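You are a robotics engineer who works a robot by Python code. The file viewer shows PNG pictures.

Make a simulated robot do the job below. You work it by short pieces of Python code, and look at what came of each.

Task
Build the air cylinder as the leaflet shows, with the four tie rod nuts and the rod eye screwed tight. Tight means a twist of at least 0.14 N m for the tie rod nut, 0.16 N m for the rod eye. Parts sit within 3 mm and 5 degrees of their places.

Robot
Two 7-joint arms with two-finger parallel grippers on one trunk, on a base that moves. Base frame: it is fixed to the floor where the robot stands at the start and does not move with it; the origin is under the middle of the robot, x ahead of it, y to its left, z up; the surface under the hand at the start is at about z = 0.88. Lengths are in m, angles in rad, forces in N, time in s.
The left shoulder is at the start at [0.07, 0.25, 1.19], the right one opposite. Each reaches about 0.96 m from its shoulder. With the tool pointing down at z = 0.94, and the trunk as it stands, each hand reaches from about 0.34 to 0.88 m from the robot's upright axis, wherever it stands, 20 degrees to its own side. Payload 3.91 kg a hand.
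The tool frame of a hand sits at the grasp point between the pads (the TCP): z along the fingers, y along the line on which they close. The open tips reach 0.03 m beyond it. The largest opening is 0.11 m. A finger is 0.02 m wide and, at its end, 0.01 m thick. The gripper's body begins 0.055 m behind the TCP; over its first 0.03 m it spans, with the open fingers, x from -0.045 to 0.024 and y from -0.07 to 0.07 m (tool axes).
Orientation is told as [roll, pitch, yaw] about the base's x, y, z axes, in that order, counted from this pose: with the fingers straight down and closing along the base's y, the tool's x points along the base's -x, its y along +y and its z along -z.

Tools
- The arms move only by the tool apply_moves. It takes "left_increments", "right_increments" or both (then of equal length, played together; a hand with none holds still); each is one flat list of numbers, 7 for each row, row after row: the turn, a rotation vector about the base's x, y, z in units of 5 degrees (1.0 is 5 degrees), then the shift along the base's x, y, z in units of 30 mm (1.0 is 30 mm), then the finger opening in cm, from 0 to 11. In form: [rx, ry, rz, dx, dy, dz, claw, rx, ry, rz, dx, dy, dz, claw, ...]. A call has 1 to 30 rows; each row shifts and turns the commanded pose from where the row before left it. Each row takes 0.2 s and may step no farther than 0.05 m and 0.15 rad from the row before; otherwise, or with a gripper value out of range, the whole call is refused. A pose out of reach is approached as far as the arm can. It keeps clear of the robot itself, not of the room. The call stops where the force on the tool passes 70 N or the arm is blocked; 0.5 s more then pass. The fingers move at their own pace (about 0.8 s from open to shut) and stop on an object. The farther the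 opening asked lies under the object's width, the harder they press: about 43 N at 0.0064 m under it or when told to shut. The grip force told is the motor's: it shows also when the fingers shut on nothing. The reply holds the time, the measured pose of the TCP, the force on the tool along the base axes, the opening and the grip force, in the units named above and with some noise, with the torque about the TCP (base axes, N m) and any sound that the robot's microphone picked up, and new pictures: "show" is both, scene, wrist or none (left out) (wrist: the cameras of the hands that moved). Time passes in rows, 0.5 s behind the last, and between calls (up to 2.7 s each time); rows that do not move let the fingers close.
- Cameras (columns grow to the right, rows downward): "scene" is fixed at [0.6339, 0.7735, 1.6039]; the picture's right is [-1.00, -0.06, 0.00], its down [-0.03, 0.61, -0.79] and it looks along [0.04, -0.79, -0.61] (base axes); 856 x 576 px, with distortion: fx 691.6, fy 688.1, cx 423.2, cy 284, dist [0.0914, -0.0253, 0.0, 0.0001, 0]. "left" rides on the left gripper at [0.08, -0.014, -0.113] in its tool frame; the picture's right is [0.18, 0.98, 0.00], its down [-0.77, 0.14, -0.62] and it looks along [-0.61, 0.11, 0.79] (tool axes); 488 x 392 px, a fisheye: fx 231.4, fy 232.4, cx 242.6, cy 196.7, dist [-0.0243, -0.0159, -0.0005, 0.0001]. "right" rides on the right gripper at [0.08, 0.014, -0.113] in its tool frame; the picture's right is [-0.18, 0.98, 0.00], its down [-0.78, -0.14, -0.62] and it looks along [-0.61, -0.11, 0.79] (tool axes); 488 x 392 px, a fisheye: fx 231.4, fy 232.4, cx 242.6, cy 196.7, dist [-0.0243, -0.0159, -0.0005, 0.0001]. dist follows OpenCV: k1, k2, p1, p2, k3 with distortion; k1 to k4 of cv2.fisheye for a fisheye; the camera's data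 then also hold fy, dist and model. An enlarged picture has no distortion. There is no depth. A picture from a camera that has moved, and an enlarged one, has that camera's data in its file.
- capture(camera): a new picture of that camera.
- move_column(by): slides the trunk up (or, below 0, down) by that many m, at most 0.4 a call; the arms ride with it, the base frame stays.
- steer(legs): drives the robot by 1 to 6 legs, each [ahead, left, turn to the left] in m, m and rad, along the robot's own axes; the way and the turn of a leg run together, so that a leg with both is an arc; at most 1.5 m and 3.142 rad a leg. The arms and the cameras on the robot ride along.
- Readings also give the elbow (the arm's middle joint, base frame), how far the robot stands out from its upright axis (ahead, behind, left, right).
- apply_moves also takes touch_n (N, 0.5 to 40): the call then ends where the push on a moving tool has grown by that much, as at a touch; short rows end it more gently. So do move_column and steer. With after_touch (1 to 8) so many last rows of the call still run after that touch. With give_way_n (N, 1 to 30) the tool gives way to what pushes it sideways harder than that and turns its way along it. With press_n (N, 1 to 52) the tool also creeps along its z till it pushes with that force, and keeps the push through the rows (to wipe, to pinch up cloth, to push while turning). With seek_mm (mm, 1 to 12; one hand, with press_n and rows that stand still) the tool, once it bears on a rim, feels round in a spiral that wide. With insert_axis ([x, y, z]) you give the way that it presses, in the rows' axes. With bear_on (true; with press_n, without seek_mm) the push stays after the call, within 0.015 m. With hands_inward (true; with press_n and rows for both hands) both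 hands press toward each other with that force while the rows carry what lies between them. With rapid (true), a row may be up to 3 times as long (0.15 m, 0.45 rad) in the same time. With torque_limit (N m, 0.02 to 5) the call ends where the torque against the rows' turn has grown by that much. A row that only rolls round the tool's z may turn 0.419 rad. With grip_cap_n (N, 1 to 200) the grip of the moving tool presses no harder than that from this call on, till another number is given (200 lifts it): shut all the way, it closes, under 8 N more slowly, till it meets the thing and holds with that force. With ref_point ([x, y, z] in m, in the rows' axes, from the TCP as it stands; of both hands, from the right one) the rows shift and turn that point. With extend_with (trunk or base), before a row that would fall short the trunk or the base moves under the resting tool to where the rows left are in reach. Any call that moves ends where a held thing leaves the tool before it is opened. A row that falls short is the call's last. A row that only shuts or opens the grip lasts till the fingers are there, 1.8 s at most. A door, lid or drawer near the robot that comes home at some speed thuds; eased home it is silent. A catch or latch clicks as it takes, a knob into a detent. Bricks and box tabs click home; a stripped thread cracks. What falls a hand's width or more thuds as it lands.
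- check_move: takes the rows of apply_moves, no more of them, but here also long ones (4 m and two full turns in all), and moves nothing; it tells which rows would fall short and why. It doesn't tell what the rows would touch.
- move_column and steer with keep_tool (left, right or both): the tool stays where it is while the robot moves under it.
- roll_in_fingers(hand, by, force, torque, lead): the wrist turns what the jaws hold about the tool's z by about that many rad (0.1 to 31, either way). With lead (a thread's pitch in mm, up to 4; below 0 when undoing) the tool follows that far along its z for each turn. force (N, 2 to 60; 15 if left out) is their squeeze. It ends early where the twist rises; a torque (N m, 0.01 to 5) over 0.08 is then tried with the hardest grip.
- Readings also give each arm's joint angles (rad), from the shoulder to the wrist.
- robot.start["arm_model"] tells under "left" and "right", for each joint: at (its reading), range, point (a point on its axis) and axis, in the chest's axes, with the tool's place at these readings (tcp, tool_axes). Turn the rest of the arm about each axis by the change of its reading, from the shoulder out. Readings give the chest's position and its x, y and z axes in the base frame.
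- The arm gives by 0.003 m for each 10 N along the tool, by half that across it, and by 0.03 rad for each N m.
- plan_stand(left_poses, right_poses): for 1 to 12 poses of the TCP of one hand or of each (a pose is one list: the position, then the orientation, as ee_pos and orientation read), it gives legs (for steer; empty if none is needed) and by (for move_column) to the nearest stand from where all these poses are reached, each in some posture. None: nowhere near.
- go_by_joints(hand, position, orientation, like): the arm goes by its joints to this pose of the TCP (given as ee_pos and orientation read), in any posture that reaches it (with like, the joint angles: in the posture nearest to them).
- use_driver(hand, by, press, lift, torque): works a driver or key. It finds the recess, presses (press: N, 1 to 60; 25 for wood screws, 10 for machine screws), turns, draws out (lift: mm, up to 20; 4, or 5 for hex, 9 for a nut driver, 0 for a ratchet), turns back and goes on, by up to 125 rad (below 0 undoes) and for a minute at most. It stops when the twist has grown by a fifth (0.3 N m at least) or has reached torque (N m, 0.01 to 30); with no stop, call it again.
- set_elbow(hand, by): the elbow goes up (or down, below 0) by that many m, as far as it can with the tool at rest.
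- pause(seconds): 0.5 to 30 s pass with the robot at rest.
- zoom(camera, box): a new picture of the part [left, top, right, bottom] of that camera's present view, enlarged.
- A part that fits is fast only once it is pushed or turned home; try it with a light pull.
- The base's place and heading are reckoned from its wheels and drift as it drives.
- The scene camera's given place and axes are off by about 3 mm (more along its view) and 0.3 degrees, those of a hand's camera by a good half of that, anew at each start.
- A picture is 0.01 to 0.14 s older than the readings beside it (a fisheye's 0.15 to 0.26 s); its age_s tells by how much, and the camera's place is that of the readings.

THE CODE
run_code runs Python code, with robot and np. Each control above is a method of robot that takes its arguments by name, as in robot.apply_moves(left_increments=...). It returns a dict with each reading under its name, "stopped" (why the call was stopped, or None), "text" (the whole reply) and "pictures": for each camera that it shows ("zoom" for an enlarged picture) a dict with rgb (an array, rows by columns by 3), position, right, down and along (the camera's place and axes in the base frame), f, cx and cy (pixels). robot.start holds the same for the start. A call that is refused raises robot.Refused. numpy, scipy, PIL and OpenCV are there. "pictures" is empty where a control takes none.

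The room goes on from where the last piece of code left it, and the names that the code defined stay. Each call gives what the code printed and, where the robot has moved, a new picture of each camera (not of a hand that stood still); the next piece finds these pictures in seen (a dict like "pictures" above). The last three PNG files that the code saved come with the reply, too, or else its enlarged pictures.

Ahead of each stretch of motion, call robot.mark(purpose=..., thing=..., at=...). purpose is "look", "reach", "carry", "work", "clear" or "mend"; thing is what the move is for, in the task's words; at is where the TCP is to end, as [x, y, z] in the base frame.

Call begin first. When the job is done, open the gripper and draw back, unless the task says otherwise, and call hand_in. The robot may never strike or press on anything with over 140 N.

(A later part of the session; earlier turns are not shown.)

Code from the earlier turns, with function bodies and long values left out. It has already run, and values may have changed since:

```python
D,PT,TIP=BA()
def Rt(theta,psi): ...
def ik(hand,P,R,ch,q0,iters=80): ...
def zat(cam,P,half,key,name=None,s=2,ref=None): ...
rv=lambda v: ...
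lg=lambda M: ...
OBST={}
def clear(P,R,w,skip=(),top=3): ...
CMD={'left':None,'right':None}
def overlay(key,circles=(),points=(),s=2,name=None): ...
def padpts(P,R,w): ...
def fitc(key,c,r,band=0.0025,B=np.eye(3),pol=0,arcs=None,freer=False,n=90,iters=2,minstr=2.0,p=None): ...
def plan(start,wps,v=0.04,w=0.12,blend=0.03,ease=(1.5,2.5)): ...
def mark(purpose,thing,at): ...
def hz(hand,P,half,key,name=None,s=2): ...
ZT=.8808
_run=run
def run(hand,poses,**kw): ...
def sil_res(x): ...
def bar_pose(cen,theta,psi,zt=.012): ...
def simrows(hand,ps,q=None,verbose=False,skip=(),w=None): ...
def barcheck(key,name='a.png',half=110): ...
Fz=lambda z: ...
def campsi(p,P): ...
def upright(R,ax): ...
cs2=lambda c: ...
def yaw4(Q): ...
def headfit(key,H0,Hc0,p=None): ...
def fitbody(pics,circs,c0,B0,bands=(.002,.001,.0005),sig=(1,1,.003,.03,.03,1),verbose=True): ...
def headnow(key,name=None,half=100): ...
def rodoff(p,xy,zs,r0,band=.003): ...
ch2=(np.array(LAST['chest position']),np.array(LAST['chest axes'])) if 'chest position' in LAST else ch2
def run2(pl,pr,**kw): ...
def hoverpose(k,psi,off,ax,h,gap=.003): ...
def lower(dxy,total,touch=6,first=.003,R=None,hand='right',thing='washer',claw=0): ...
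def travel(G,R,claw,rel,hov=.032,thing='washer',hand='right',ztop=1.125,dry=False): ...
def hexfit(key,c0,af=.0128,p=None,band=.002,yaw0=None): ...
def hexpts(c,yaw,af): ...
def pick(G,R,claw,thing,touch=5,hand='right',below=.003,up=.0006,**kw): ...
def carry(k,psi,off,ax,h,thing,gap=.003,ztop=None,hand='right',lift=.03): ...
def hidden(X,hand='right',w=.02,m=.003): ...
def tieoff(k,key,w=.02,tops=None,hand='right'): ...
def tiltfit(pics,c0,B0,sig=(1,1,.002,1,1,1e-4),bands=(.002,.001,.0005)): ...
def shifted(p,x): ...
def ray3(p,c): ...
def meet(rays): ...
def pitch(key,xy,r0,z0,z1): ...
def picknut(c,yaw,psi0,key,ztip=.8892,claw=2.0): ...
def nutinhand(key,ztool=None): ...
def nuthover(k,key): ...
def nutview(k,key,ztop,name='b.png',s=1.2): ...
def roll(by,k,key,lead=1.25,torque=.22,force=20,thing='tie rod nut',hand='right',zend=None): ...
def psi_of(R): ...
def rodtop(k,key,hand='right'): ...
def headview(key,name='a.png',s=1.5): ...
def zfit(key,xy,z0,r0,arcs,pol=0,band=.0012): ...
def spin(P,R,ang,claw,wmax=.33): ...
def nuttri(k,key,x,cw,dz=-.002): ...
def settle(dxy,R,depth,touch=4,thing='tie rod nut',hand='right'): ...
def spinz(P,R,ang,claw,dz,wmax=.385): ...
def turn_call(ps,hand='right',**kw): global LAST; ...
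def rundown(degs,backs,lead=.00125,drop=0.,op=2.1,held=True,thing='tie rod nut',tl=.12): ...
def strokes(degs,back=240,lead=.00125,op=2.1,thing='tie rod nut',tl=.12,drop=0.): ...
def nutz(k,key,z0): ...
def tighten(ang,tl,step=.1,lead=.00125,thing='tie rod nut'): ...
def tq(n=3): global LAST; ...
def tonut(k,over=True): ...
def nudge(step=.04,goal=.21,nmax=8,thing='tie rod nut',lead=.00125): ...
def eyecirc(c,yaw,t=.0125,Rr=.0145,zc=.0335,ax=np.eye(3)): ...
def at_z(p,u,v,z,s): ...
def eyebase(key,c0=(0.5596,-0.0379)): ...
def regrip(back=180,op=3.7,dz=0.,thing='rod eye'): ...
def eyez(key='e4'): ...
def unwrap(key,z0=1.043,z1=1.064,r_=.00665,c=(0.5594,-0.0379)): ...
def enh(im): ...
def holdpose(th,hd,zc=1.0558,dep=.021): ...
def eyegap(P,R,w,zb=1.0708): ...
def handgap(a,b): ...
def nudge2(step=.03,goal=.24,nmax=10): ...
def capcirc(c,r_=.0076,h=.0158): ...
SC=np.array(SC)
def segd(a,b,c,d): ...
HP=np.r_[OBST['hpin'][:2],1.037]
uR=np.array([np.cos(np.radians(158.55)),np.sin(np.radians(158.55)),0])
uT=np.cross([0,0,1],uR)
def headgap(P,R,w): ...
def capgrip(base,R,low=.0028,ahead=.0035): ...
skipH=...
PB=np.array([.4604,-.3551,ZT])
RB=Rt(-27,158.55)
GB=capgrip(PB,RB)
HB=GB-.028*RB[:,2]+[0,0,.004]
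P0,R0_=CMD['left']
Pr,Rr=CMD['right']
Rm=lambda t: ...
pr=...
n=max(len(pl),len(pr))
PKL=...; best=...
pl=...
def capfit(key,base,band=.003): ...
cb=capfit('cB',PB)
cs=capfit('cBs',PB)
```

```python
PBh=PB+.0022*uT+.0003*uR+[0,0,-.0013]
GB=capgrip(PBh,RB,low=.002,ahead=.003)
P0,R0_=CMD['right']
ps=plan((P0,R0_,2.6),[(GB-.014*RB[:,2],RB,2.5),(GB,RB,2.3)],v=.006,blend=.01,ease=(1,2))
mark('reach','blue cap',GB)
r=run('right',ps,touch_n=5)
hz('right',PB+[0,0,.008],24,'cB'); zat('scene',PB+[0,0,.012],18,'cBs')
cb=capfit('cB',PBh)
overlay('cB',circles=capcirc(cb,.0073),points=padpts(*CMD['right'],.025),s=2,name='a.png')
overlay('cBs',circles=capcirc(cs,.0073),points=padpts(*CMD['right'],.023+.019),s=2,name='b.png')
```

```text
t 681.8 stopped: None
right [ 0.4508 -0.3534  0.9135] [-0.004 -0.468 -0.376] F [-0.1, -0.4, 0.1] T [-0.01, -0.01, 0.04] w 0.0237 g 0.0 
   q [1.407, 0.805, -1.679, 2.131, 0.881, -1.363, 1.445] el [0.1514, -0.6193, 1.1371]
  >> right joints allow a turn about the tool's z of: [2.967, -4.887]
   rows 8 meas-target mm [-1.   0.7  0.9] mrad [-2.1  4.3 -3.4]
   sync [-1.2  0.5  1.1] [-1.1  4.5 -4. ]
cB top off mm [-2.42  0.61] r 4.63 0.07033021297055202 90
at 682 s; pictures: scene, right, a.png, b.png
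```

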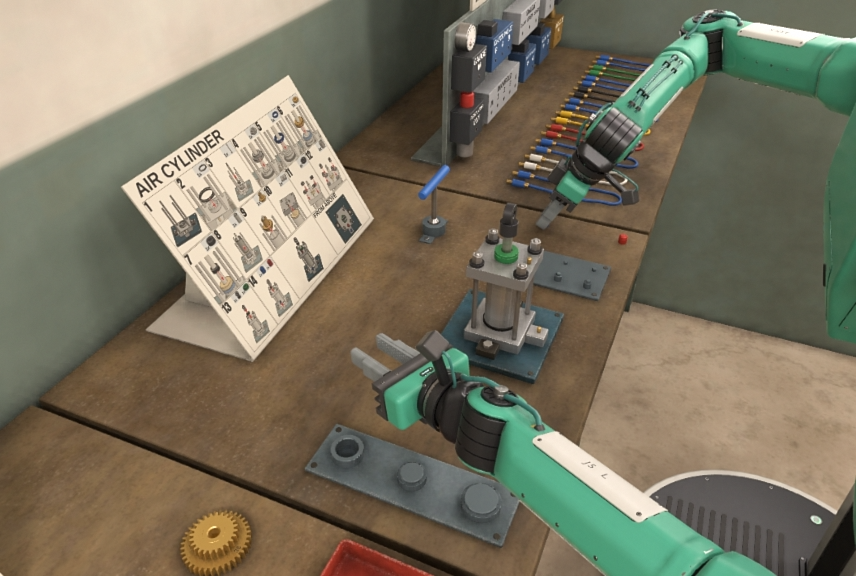

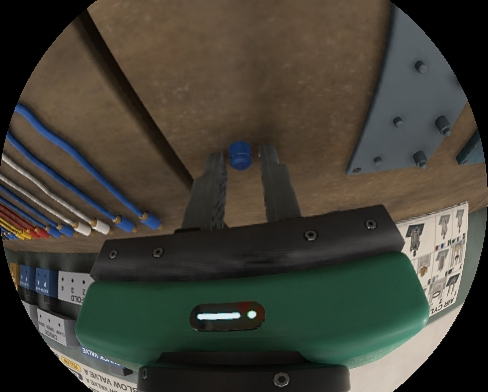

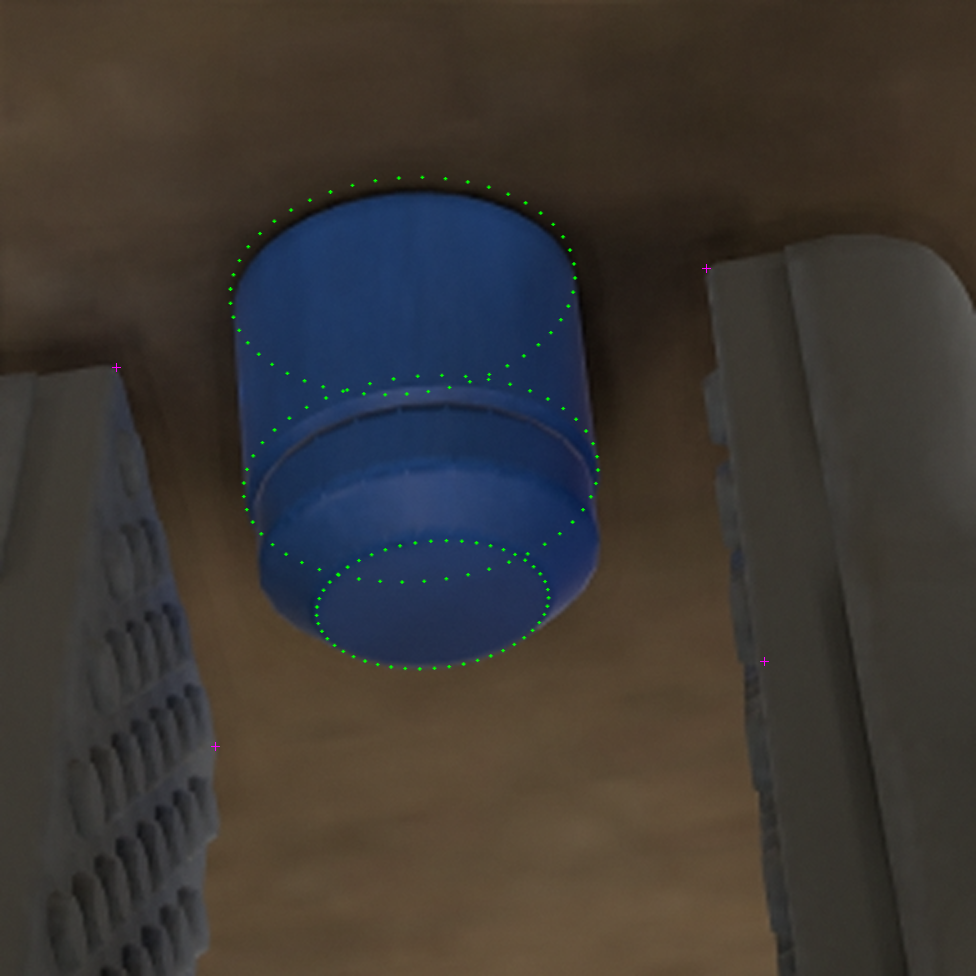

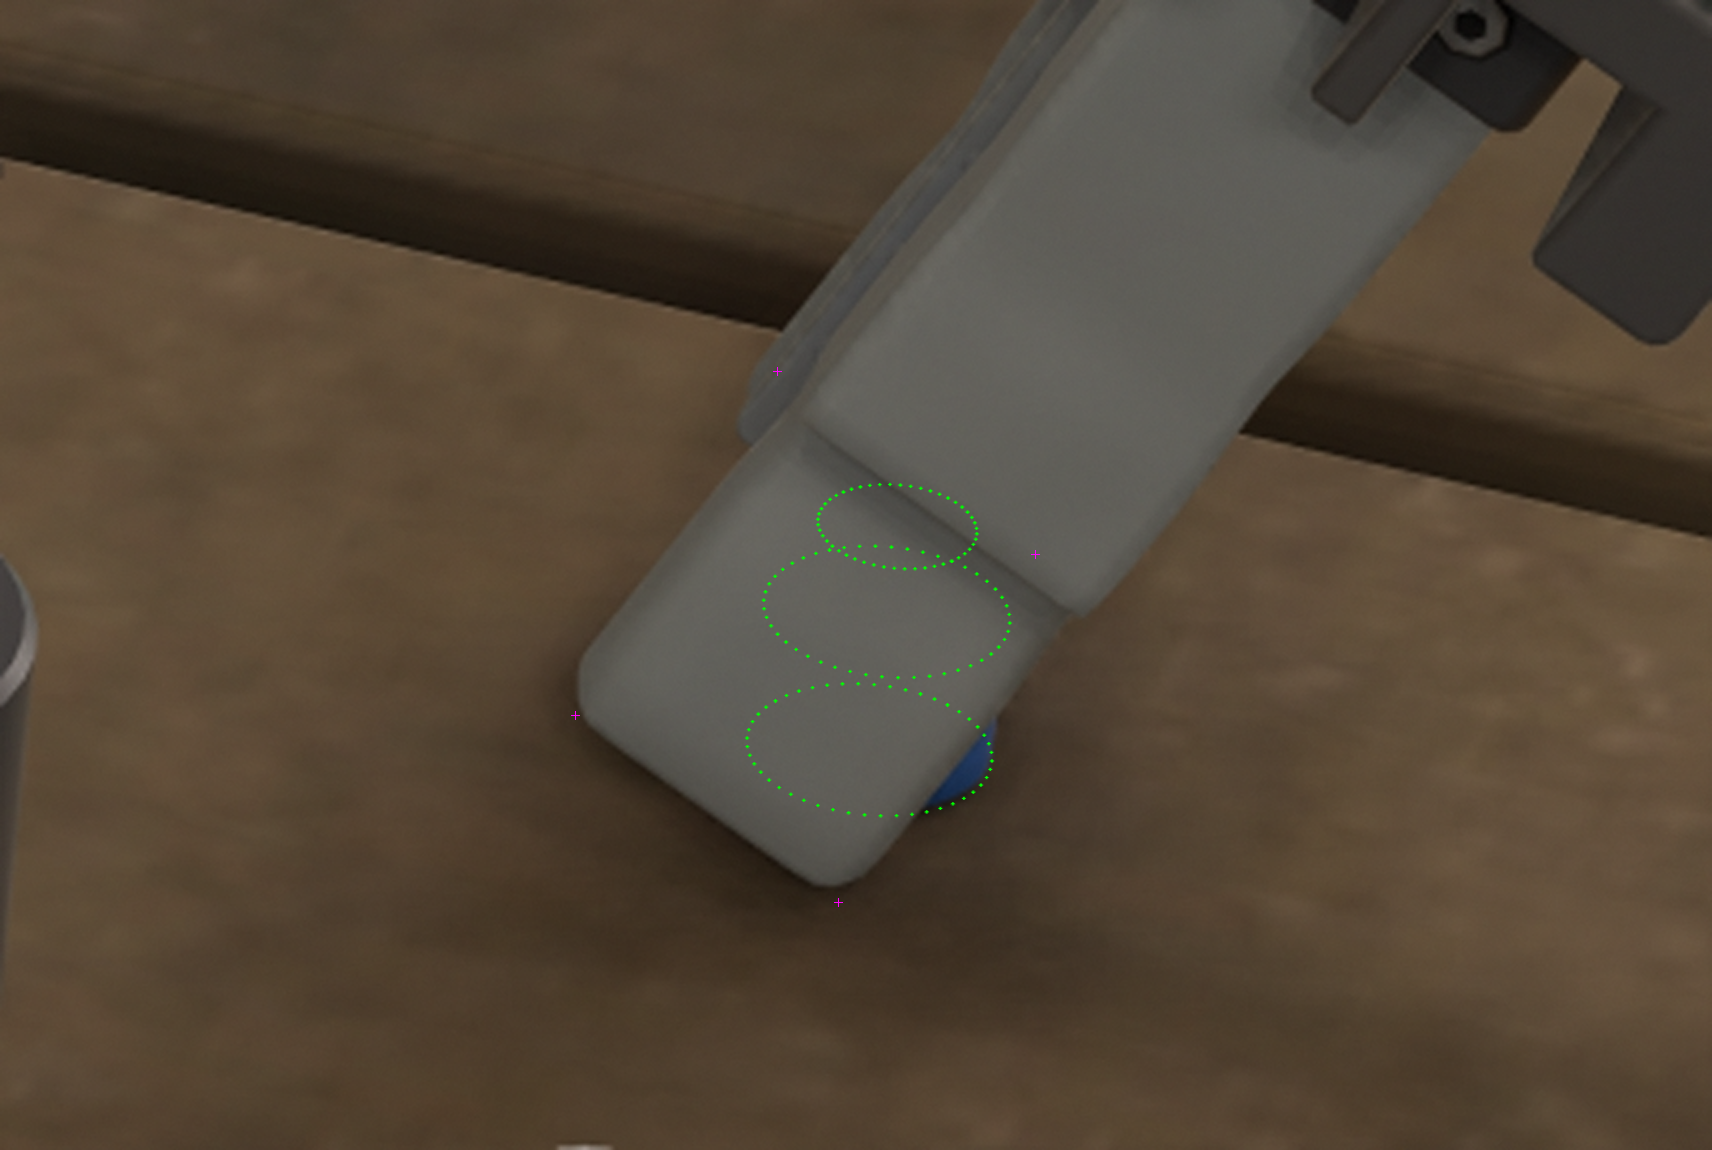

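```python
P0,R0_=CMD['right']; Pg=P0+[0,0,-.0011]-.0007*uR+.0002*uT
mark('reach','blue cap',Pg)
r=run('right',[(Pg,R0_,1.9),(Pg,R0_,0),(Pg,R0_,0)])
hz('right',PB+[0,0,.008],24,'cB'); zat('scene',PB+[0,0,.012],14,'cBs')
cb=capfit('cB',PBh)
overlay('cB',circles=capcirc(cb,.0073),points=padpts(*CMD['right'],.0146+.0015),s=2,name='a.png')
overlay('cBs',circles=capcirc(cs,.0073),points=padpts(*CMD['right'],.0146+.019),s=2,name='b.png')
```

```text
t 682.5 stopped: None
right [ 0.4523 -0.3545  0.9145] [-0.004 -0.468 -0.376] F [-0.8, -0.4, 2.1] T [0.02, -0.04, 0.01] w 0.0135 g 43.5 
   q [1.407, 0.803, -1.679, 2.126, 0.881, -1.361, 1.443] el [0.1496, -0.618, 1.1377]
  >> right joints allow a turn about the tool's z of: [2.967, -4.887]
   rows 3 meas-target mm [ 0.6 -0.3  2.4] mrad [-1.5  1.9 -1.2]
   sync [0.3 0.1 1.7] [ 0.1  1.6 -1.7]
cB top off mm [-1.23  0.51] r 4.86 0.08224925993658723 90
at 683 s; pictures: scene, right, a.png, b.png
```

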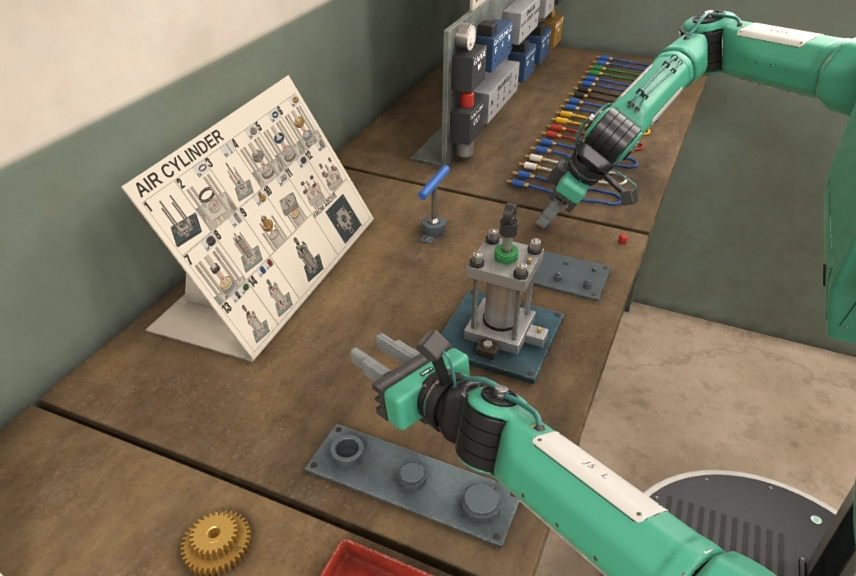

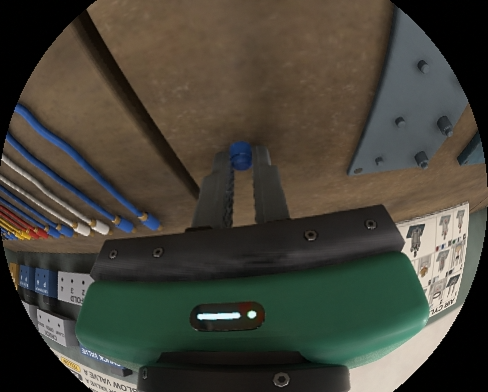

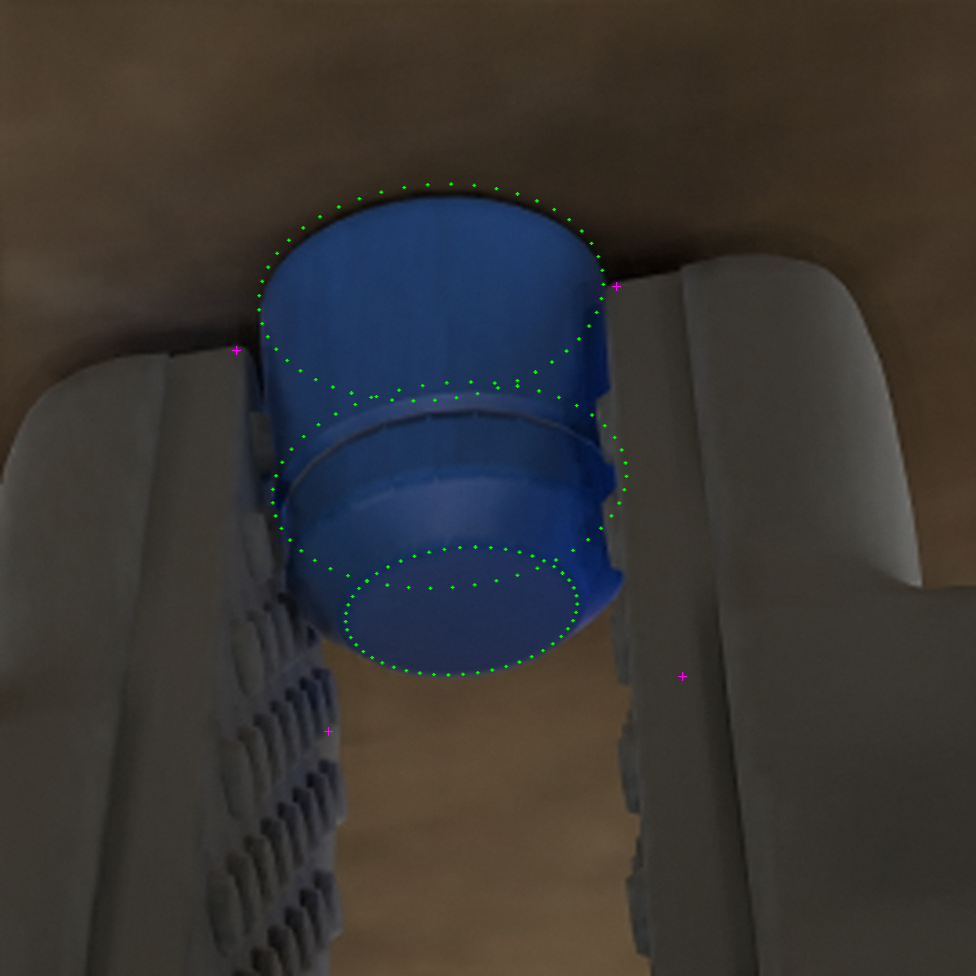

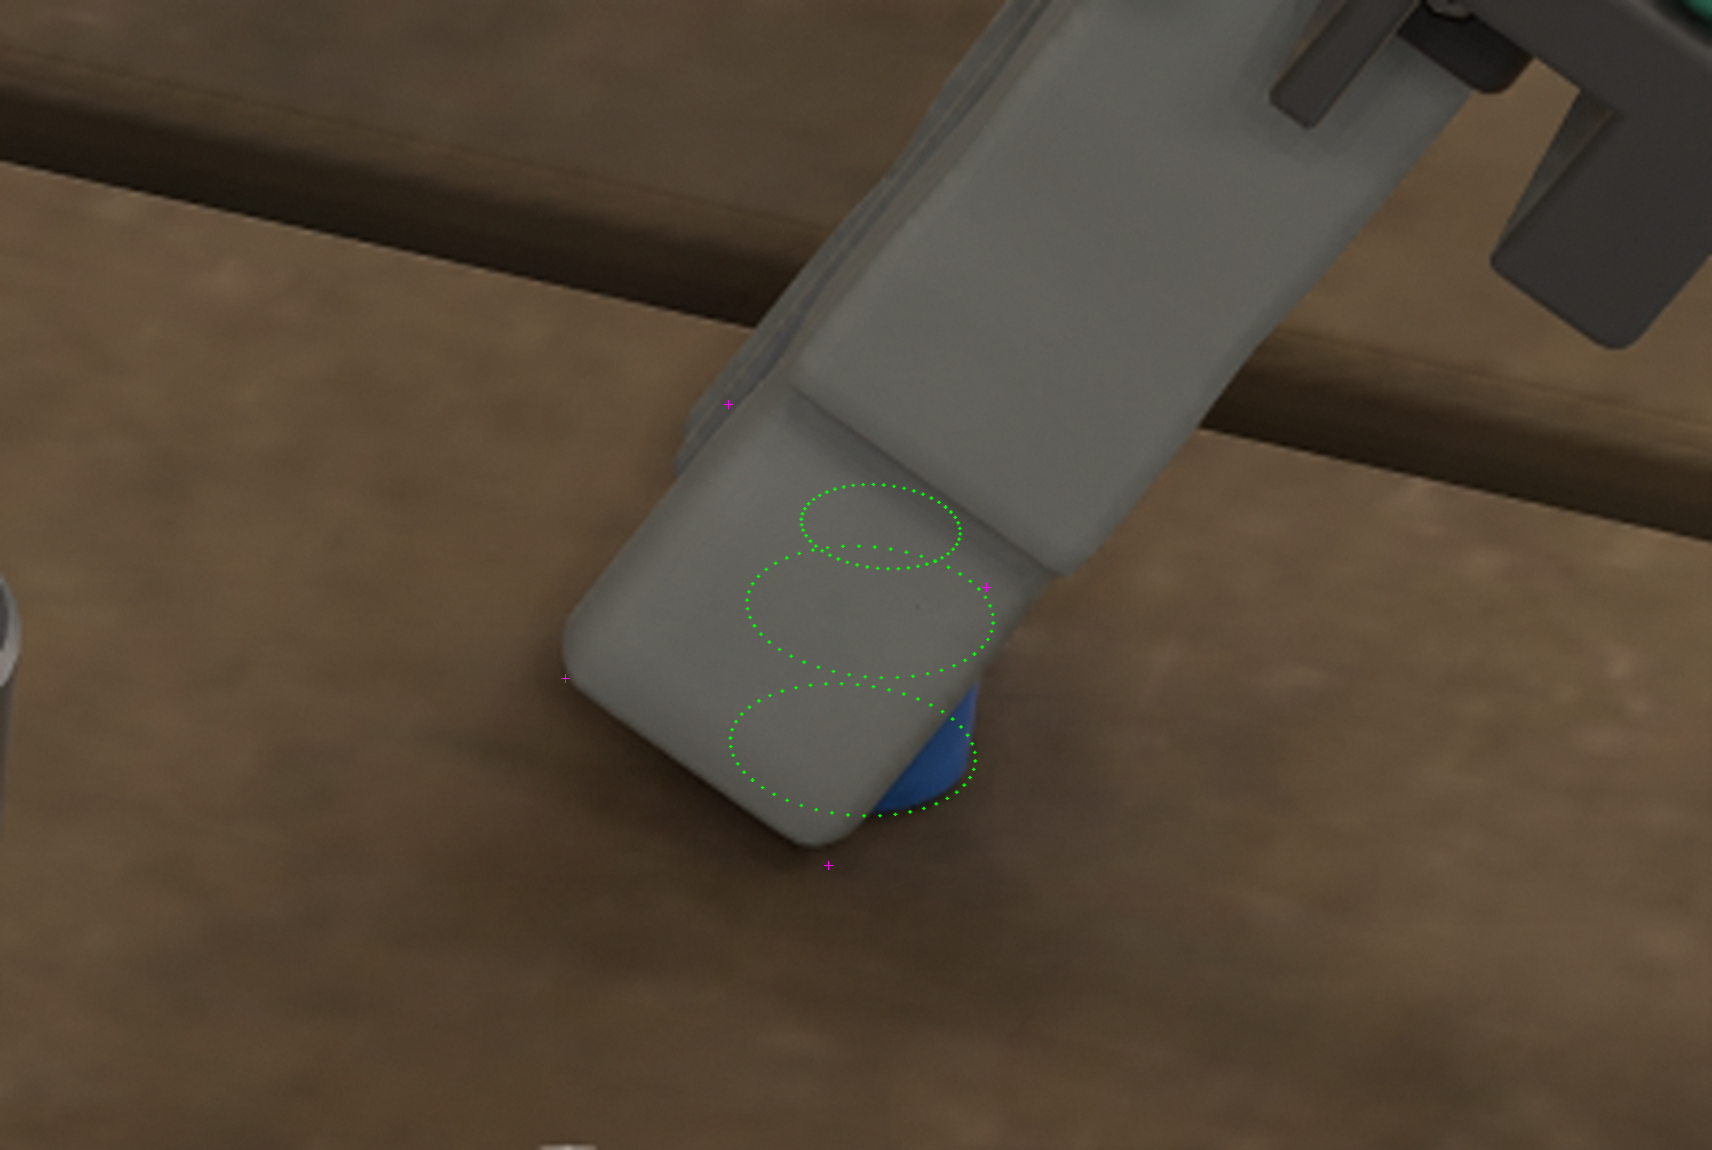

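```python
OBST.pop('bluecap',None)
PIN=PT['pin'].copy()
HBp=capgrip(PIN+[0,0,.0065],RB,low=.0026,ahead=.003)
P0,R0_=CMD['right']
ps=plan((P0,R0_,0),[(P0+[0,0,.045],RB,0,.02),(HBp+.035*uR+.05*uT+[0,0,.022],RB,0,.035),(HBp+.008*uR+[0,0,.012],RB,0,.02),(HBp,RB,0,.01)],blend=.028)
simrows('right',ps,skip=skipH,w=.0146); print(min(headgap(p,R,.0146) for p,R,c in ps))
mark('carry','blue cap',HBp-[0,0,.014])
r=run('right',ps)
hz('right',PIN+[0,0,.006],26,'cB'); zat('scene',PIN+[0,0,.006],14,'cBs')
def capbase(low=.0026,ahead=.003,hand='right'):
    P,R=CMD[hand]; return P-capgrip(np.zeros(3),R,low,ahead)
overlay('cB',circles=capcirc(capbase(),.0073,.0153)+[(PIN,.0016),(PIN-[0,0,.008],.003)],s=2,name='a.png')
overlay('cBs',circles=capcirc(capbase(),.0073,.0153)+[(PIN,.0016),(PIN-[0,0,.008],.003)],s=2,name='b.png')
```

```text
rows 17 max err 0.0002 max step 0.09 min|j6| 1.36 arm (77, 'nuttNR', 16) hand ((7.2, 'tips', 'table'), 0) end [ 1.44 -0.08 -1.63  1.76  0.98 -1.68  1.84] [ 0.36 -0.35  1.14]
(np.float64(14.0), 'box')
t 686.5 stopped: None
right [ 0.4959 -0.0144  0.9588] [ 0.005 -0.471 -0.374] F [-0.1, 1.1, 0.3] T [-0.03, 0.02, -0.01] w 0.0135 g 42.8 
   q [1.461, -0.073, -1.621, 1.784, 0.998, -1.684, 1.848] el [0.3628, -0.352, 1.1386]
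  >> right joints allow a turn about the tool's z of: [1.396, -5.061]
   rows 17 meas-target mm [ 0.4 -1.1  0.2] mrad [ 4.2 -1.4  2.6]
   sync [-0.1  0.1 -0.1] [ 5.5 -0.4  3.7]
at 687 s; pictures: scene, right, a.png, b.png
```

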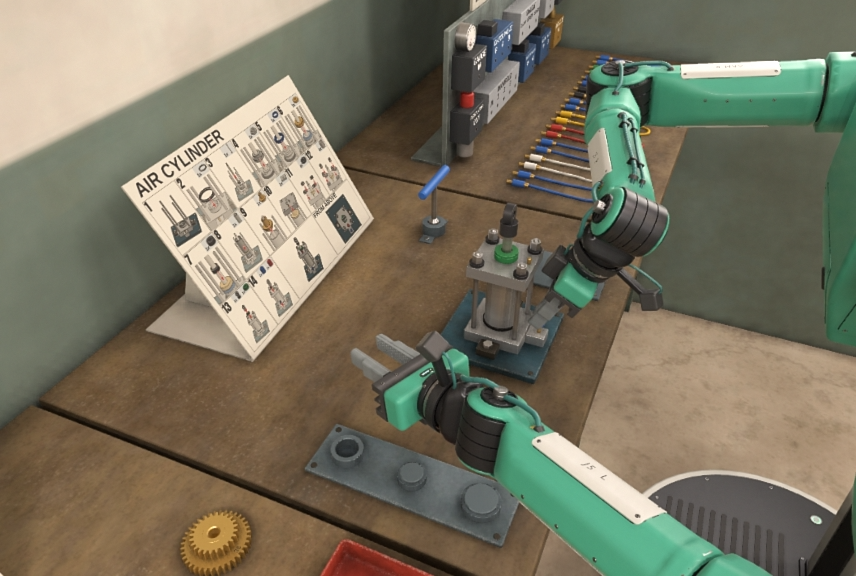

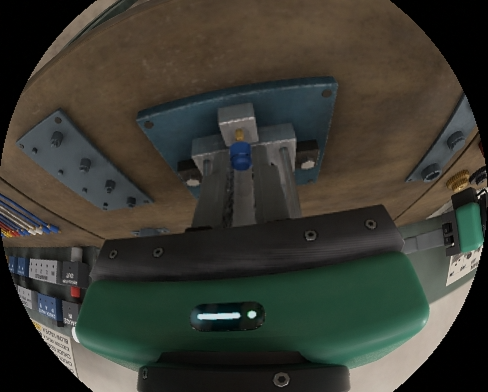

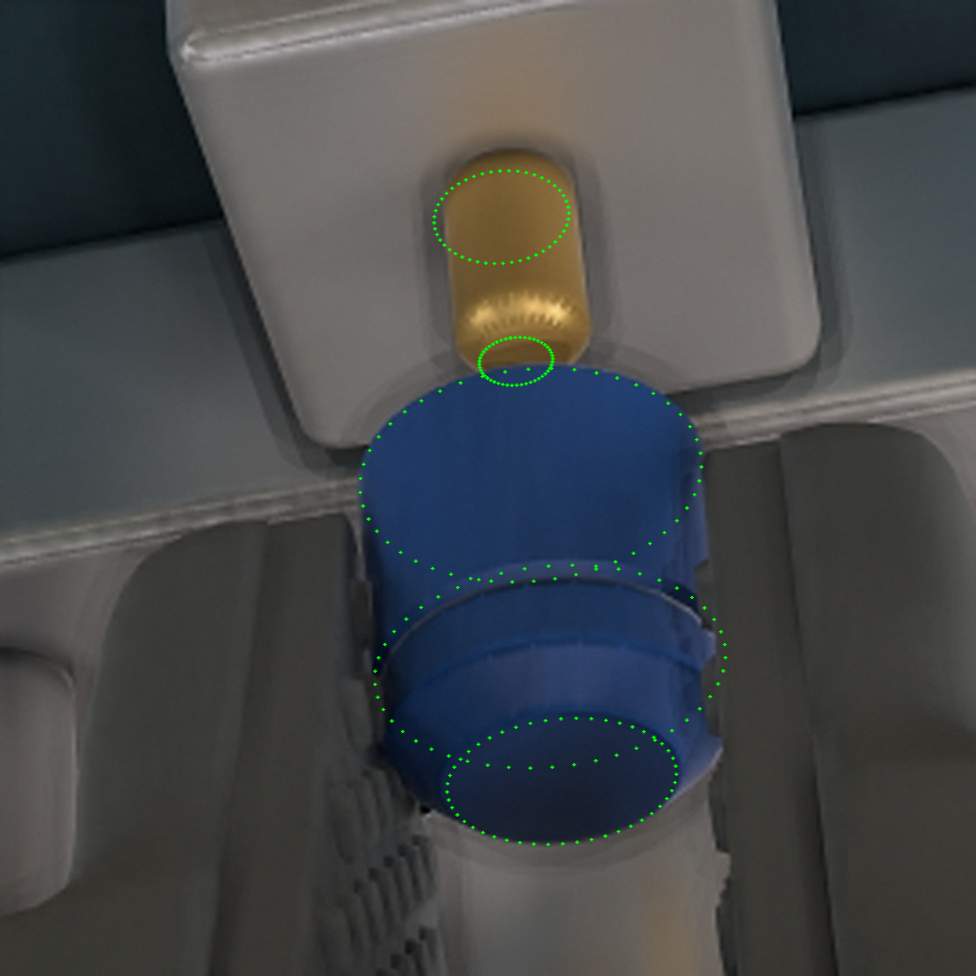

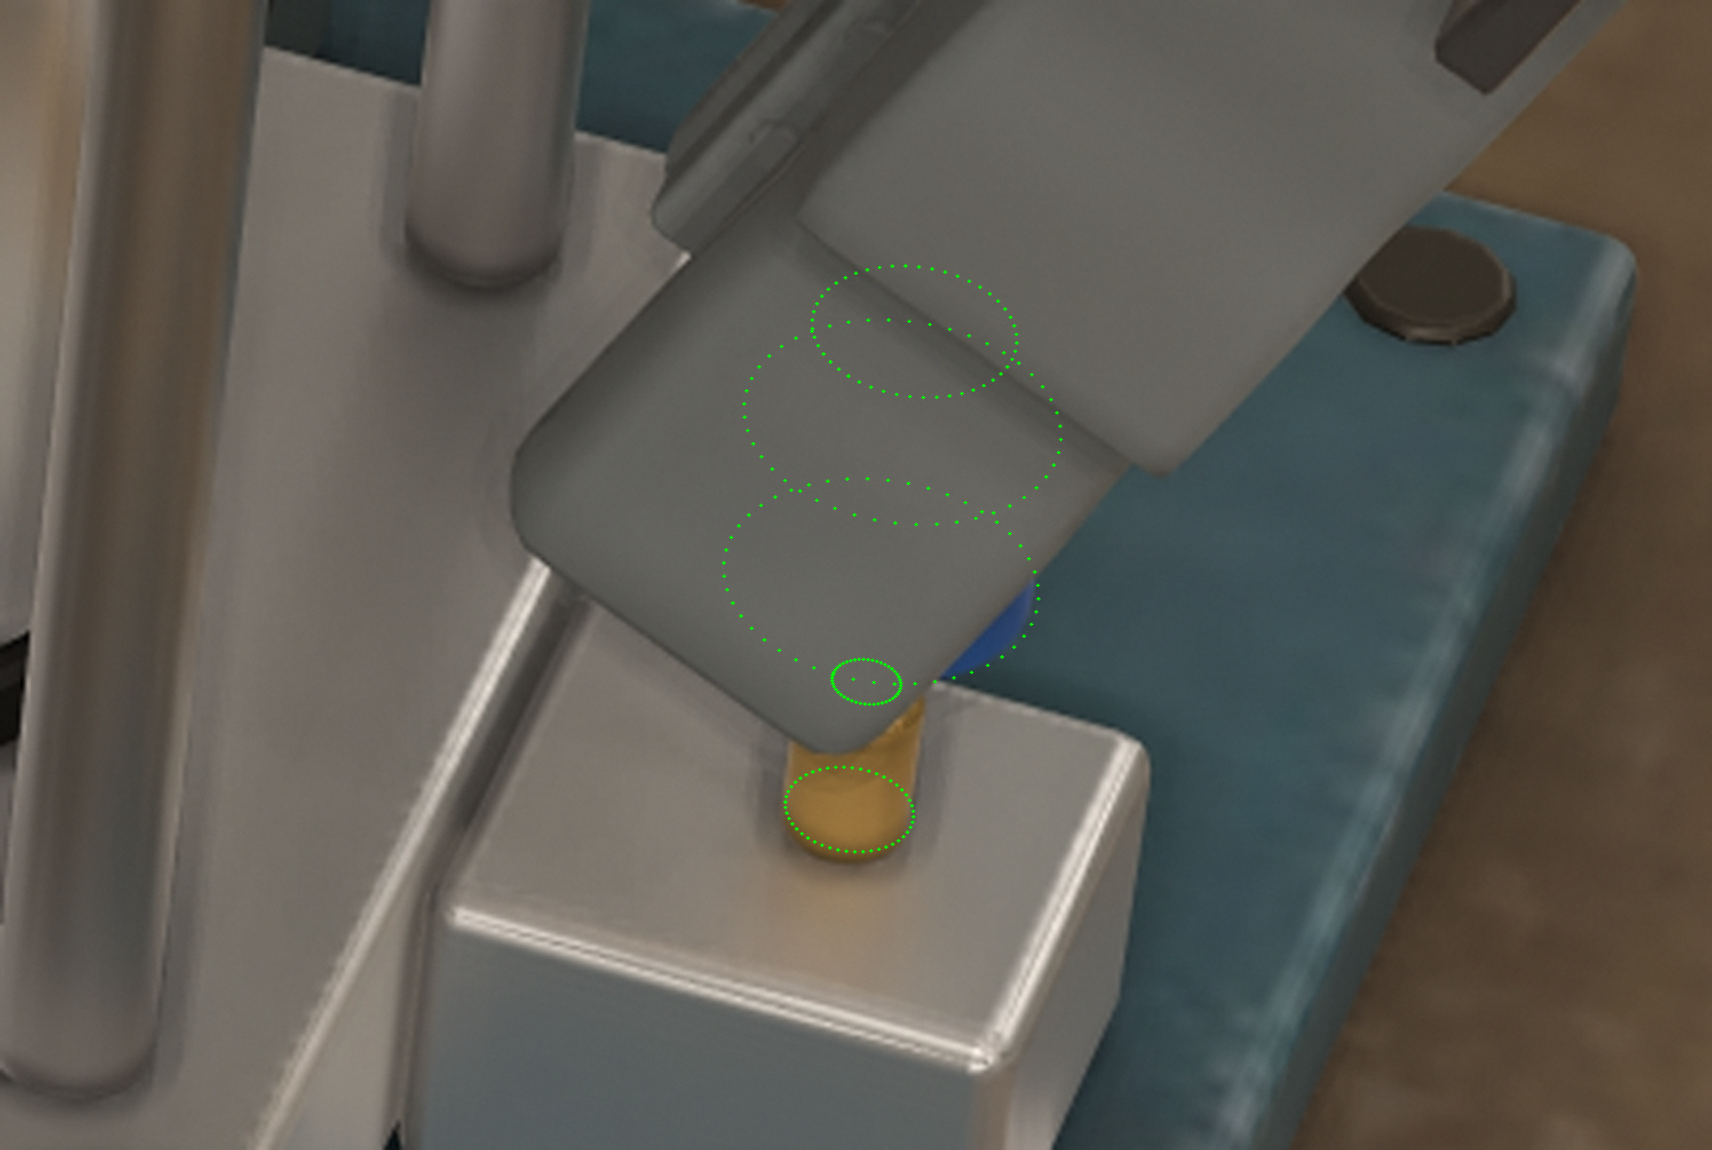

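```python
r=settle((.00035*uR-.0003*uT)[:2],RB,.0153,touch=5,thing='blue cap')
print('base z',capbase())
hz('right',PIN+[0,0,.0],26,'cB'); zat('scene',PIN+[0,0,.0],14,'cBs')
overlay('cB',circles=capcirc(capbase(),.0073,.0153)+[(PIN-[0,0,.0088],.0073)],s=2,name='a.png')
overlay('cBs',circles=capcirc(capbase(),.0073,.0153)+[(PIN-[0,0,.0088],.0073)],s=1,name='b.png')
```

```text
t 688.4 stopped: stopped in row 7 (right hand): the force on the tool changed by as much as was asked; the commanded pose now lies on the row's line, as far along as the tool got
right [ 0.4955 -0.0132  0.9524] [-0.006 -0.471 -0.368] F [-0.8, -1.4, 1.8] T [-0.04, -0.01, -0.01] w 0.0135 g 42.8 
   q [1.45, -0.08, -1.632, 1.77, 0.99, -1.684, 1.845] el [0.3693, -0.3517, 1.1346]
  >> right joints allow a turn about the tool's z of: [1.396, -5.061]
   rows 12 meas-target mm [ 0.2 -0.3 13.7] mrad [-4.9  2.2  3.6]
   sync [ 0.9 -0.  -0.4] [-4.9  1.8  3.9]
down [ 0.   0.1 -6.1] expected 15.3
base z [ 0.5032 -0.0159  0.9185]
at 688 s; pictures: scene, right, a.png, b.png
```

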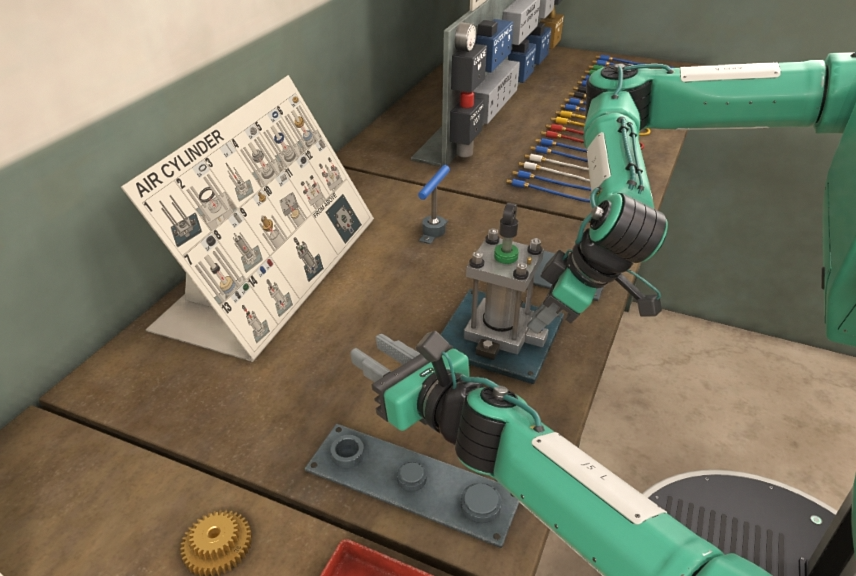

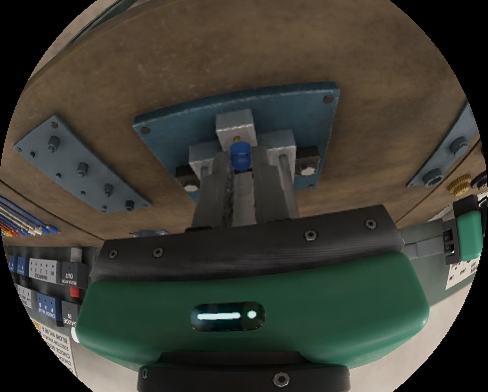

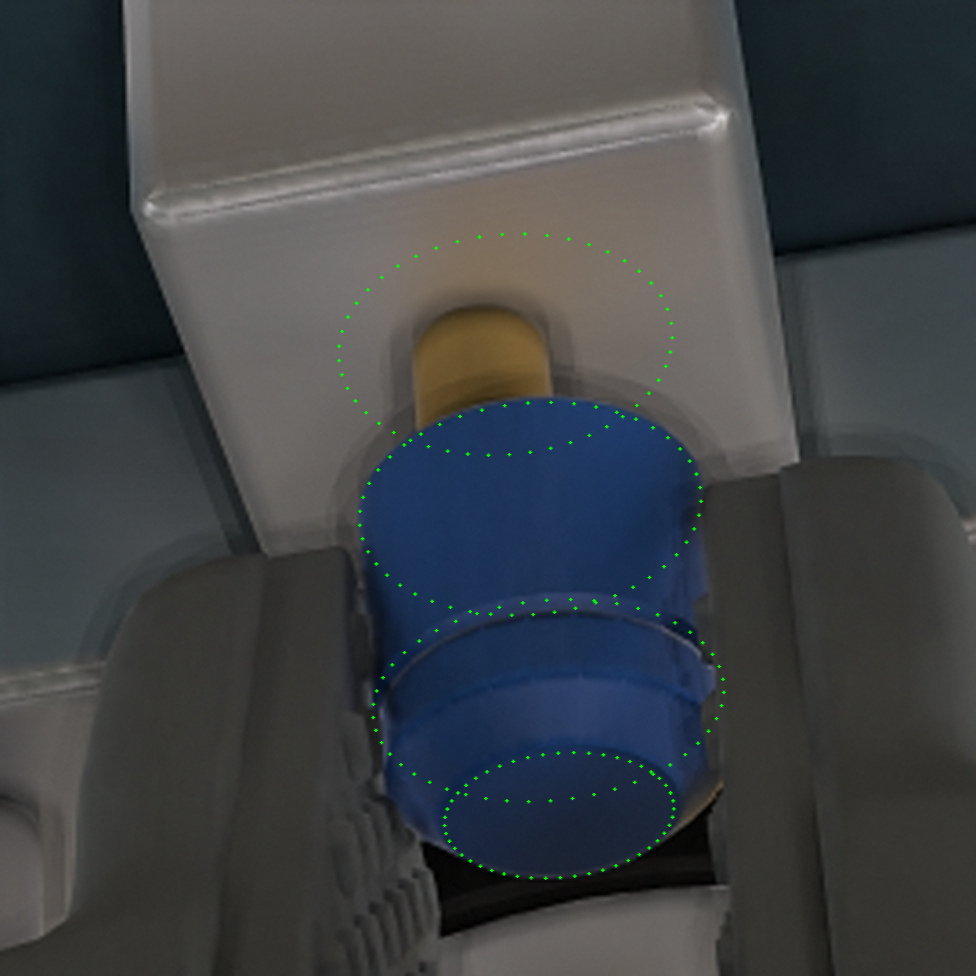

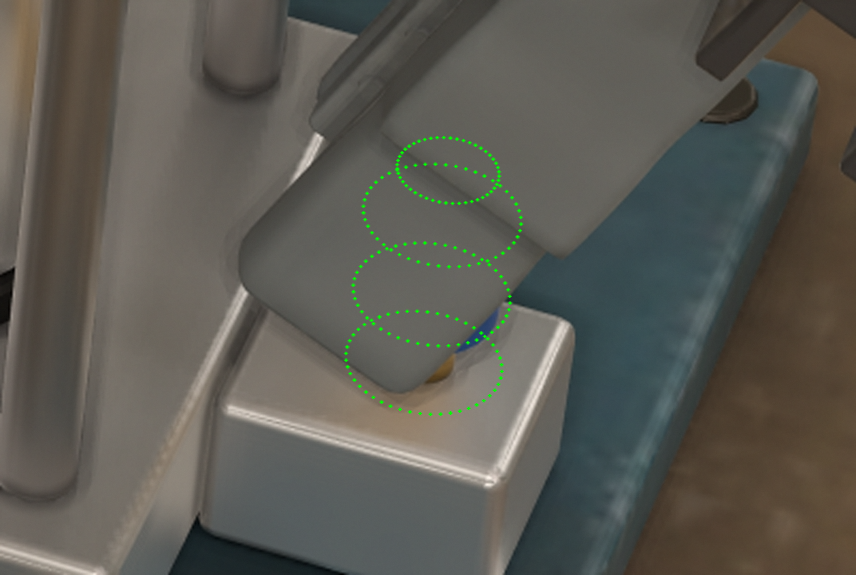

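```python
P0,R0_=CMD['right']; d=.0012*uT+.0007*uR
mark('work','blue cap',P0+d-[0,0,.0088])
r=_run('right',[(P0+d*.5,R0_,0),(P0+d,R0_,0)]+[(P0+d,R0_,0)]*4,press_n=4,insert_axis=[0,0,-1])
print('base',capbase())
hz('right',PIN+[0,0,.0],26,'cB'); zat('scene',PIN+[0,0,.0],14,'cBs')
overlay('cB',circles=capcirc(capbase(),.0073,.0153)+[(PIN-[0,0,.0088],.0073)],s=2,name='a.png')
overlay('cBs',circles=capcirc(capbase(),.0073,.0153)+[(PIN-[0,0,.0088],.0073)],s=1,name='b.png')
```

```text
t 690.0 stopped: None
right [ 0.4954 -0.0135  0.9468] [-0.006 -0.471 -0.368] F [-0.6, -0.5, 0.5] T [-0.03, 0.03, -0.05] w 0.0135 g 42.7 
   q [1.443, -0.079, -1.637, 1.772, 0.981, -1.681, 1.848] el [0.3657, -0.3506, 1.1328]
  >> right joints allow a turn about the tool's z of: [1.396, -5.061]
   rows 6 meas-target mm [ 0.7  0.2 -5.4] mrad [-2.2  1.2  1.5]
base [ 0.5029 -0.0165  0.9131]
at 690 s; pictures: scene, right, a.png, b.png
```

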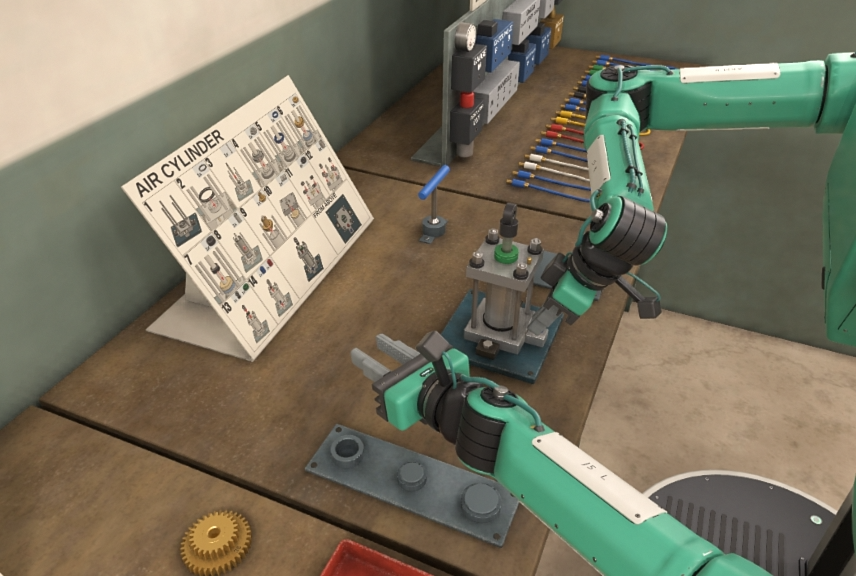

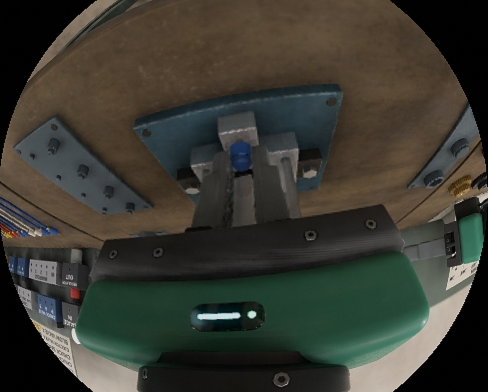

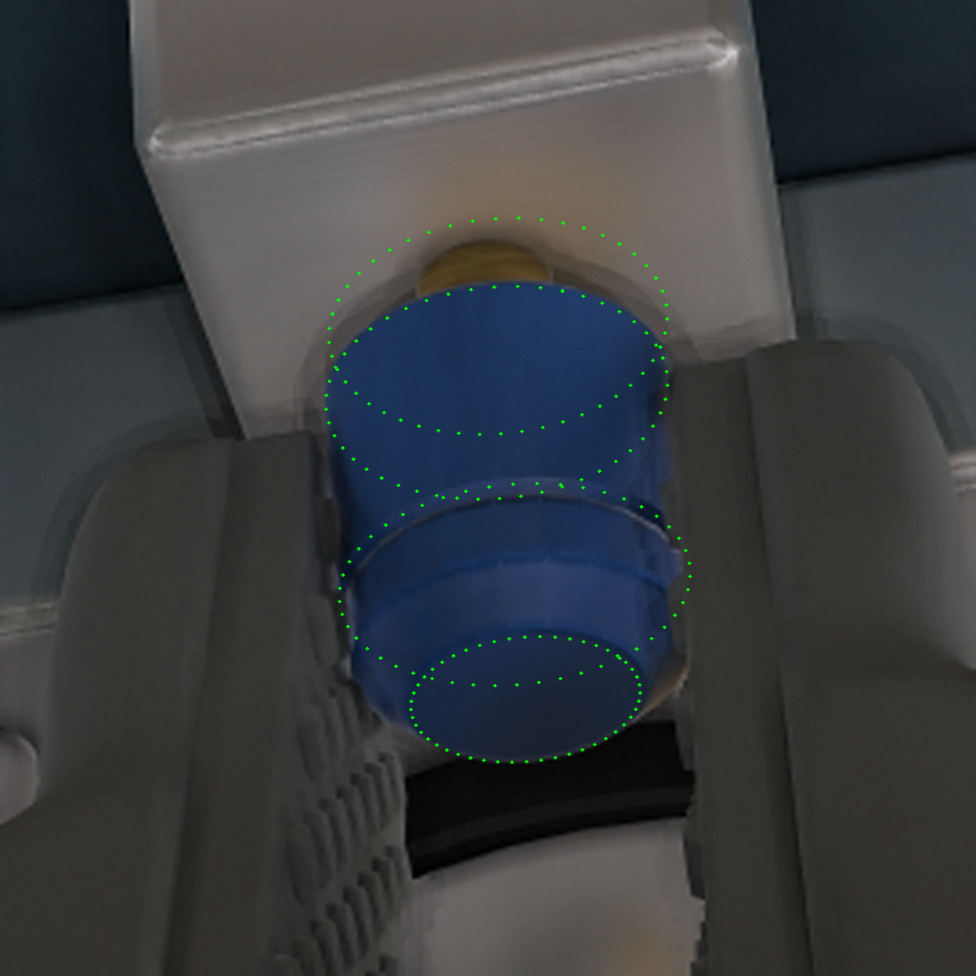

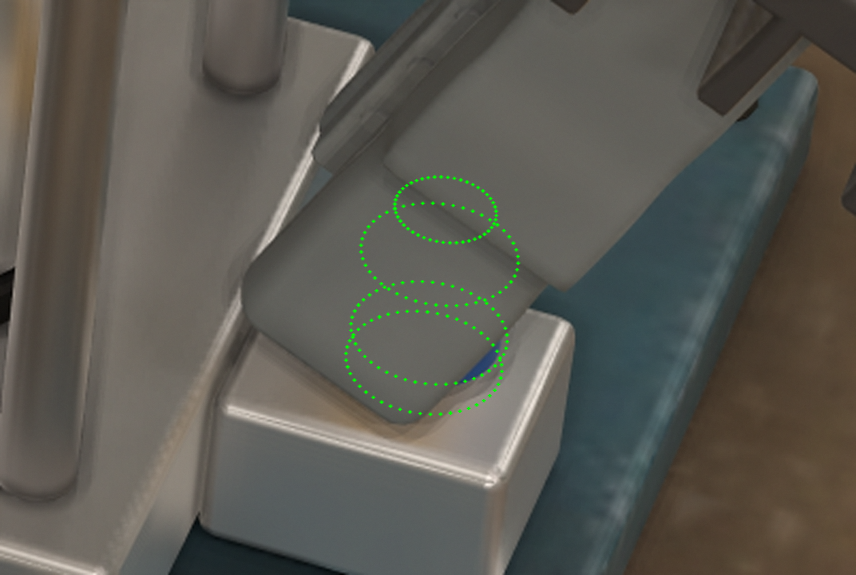

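```python
P0,R0_=CMD['right']; mark('work','blue cap',P0-[0,0,.005])
r=_run('right',[(P0,R0_,0)]*8,press_n=14,insert_axis=[0,0,-1])
print('base',capbase())
hz('right',PIN+[0,0,.0],26,'cB'); zat('scene',PIN+[0,0,.0],14,'cBs')
overlay('cB',circles=capcirc(capbase(),.0073,.0153)+[(PIN-[0,0,.0088],.0073)],s=2,name='a.png')
overlay('cBs',circles=capcirc(capbase(),.0073,.0153)+[(PIN-[0,0,.0088],.0073)],s=1,name='b.png')
```

```text
t 691.7 stopped: None
right [ 0.4945 -0.0141  0.9435] [-0.005 -0.481 -0.371] F [-0.3, -2.7, 15.7] T [-0.14, -0.04, -0.05] w 0.0134 g 42.6 
   q [1.438, -0.079, -1.644, 1.772, 0.967, -1.679, 1.852] el [0.3634, -0.3477, 1.1275]
  >> right joints allow a turn about the tool's z of: [1.571, -5.061] | heard: snap
   rows 8 meas-target mm [-0.9 -0.6 -3.3] mrad [-5.  -8.5 -1. ]
base [ 0.502  -0.0171  0.9098]
at 692 s; pictures: scene, right, a.png, b.png
```

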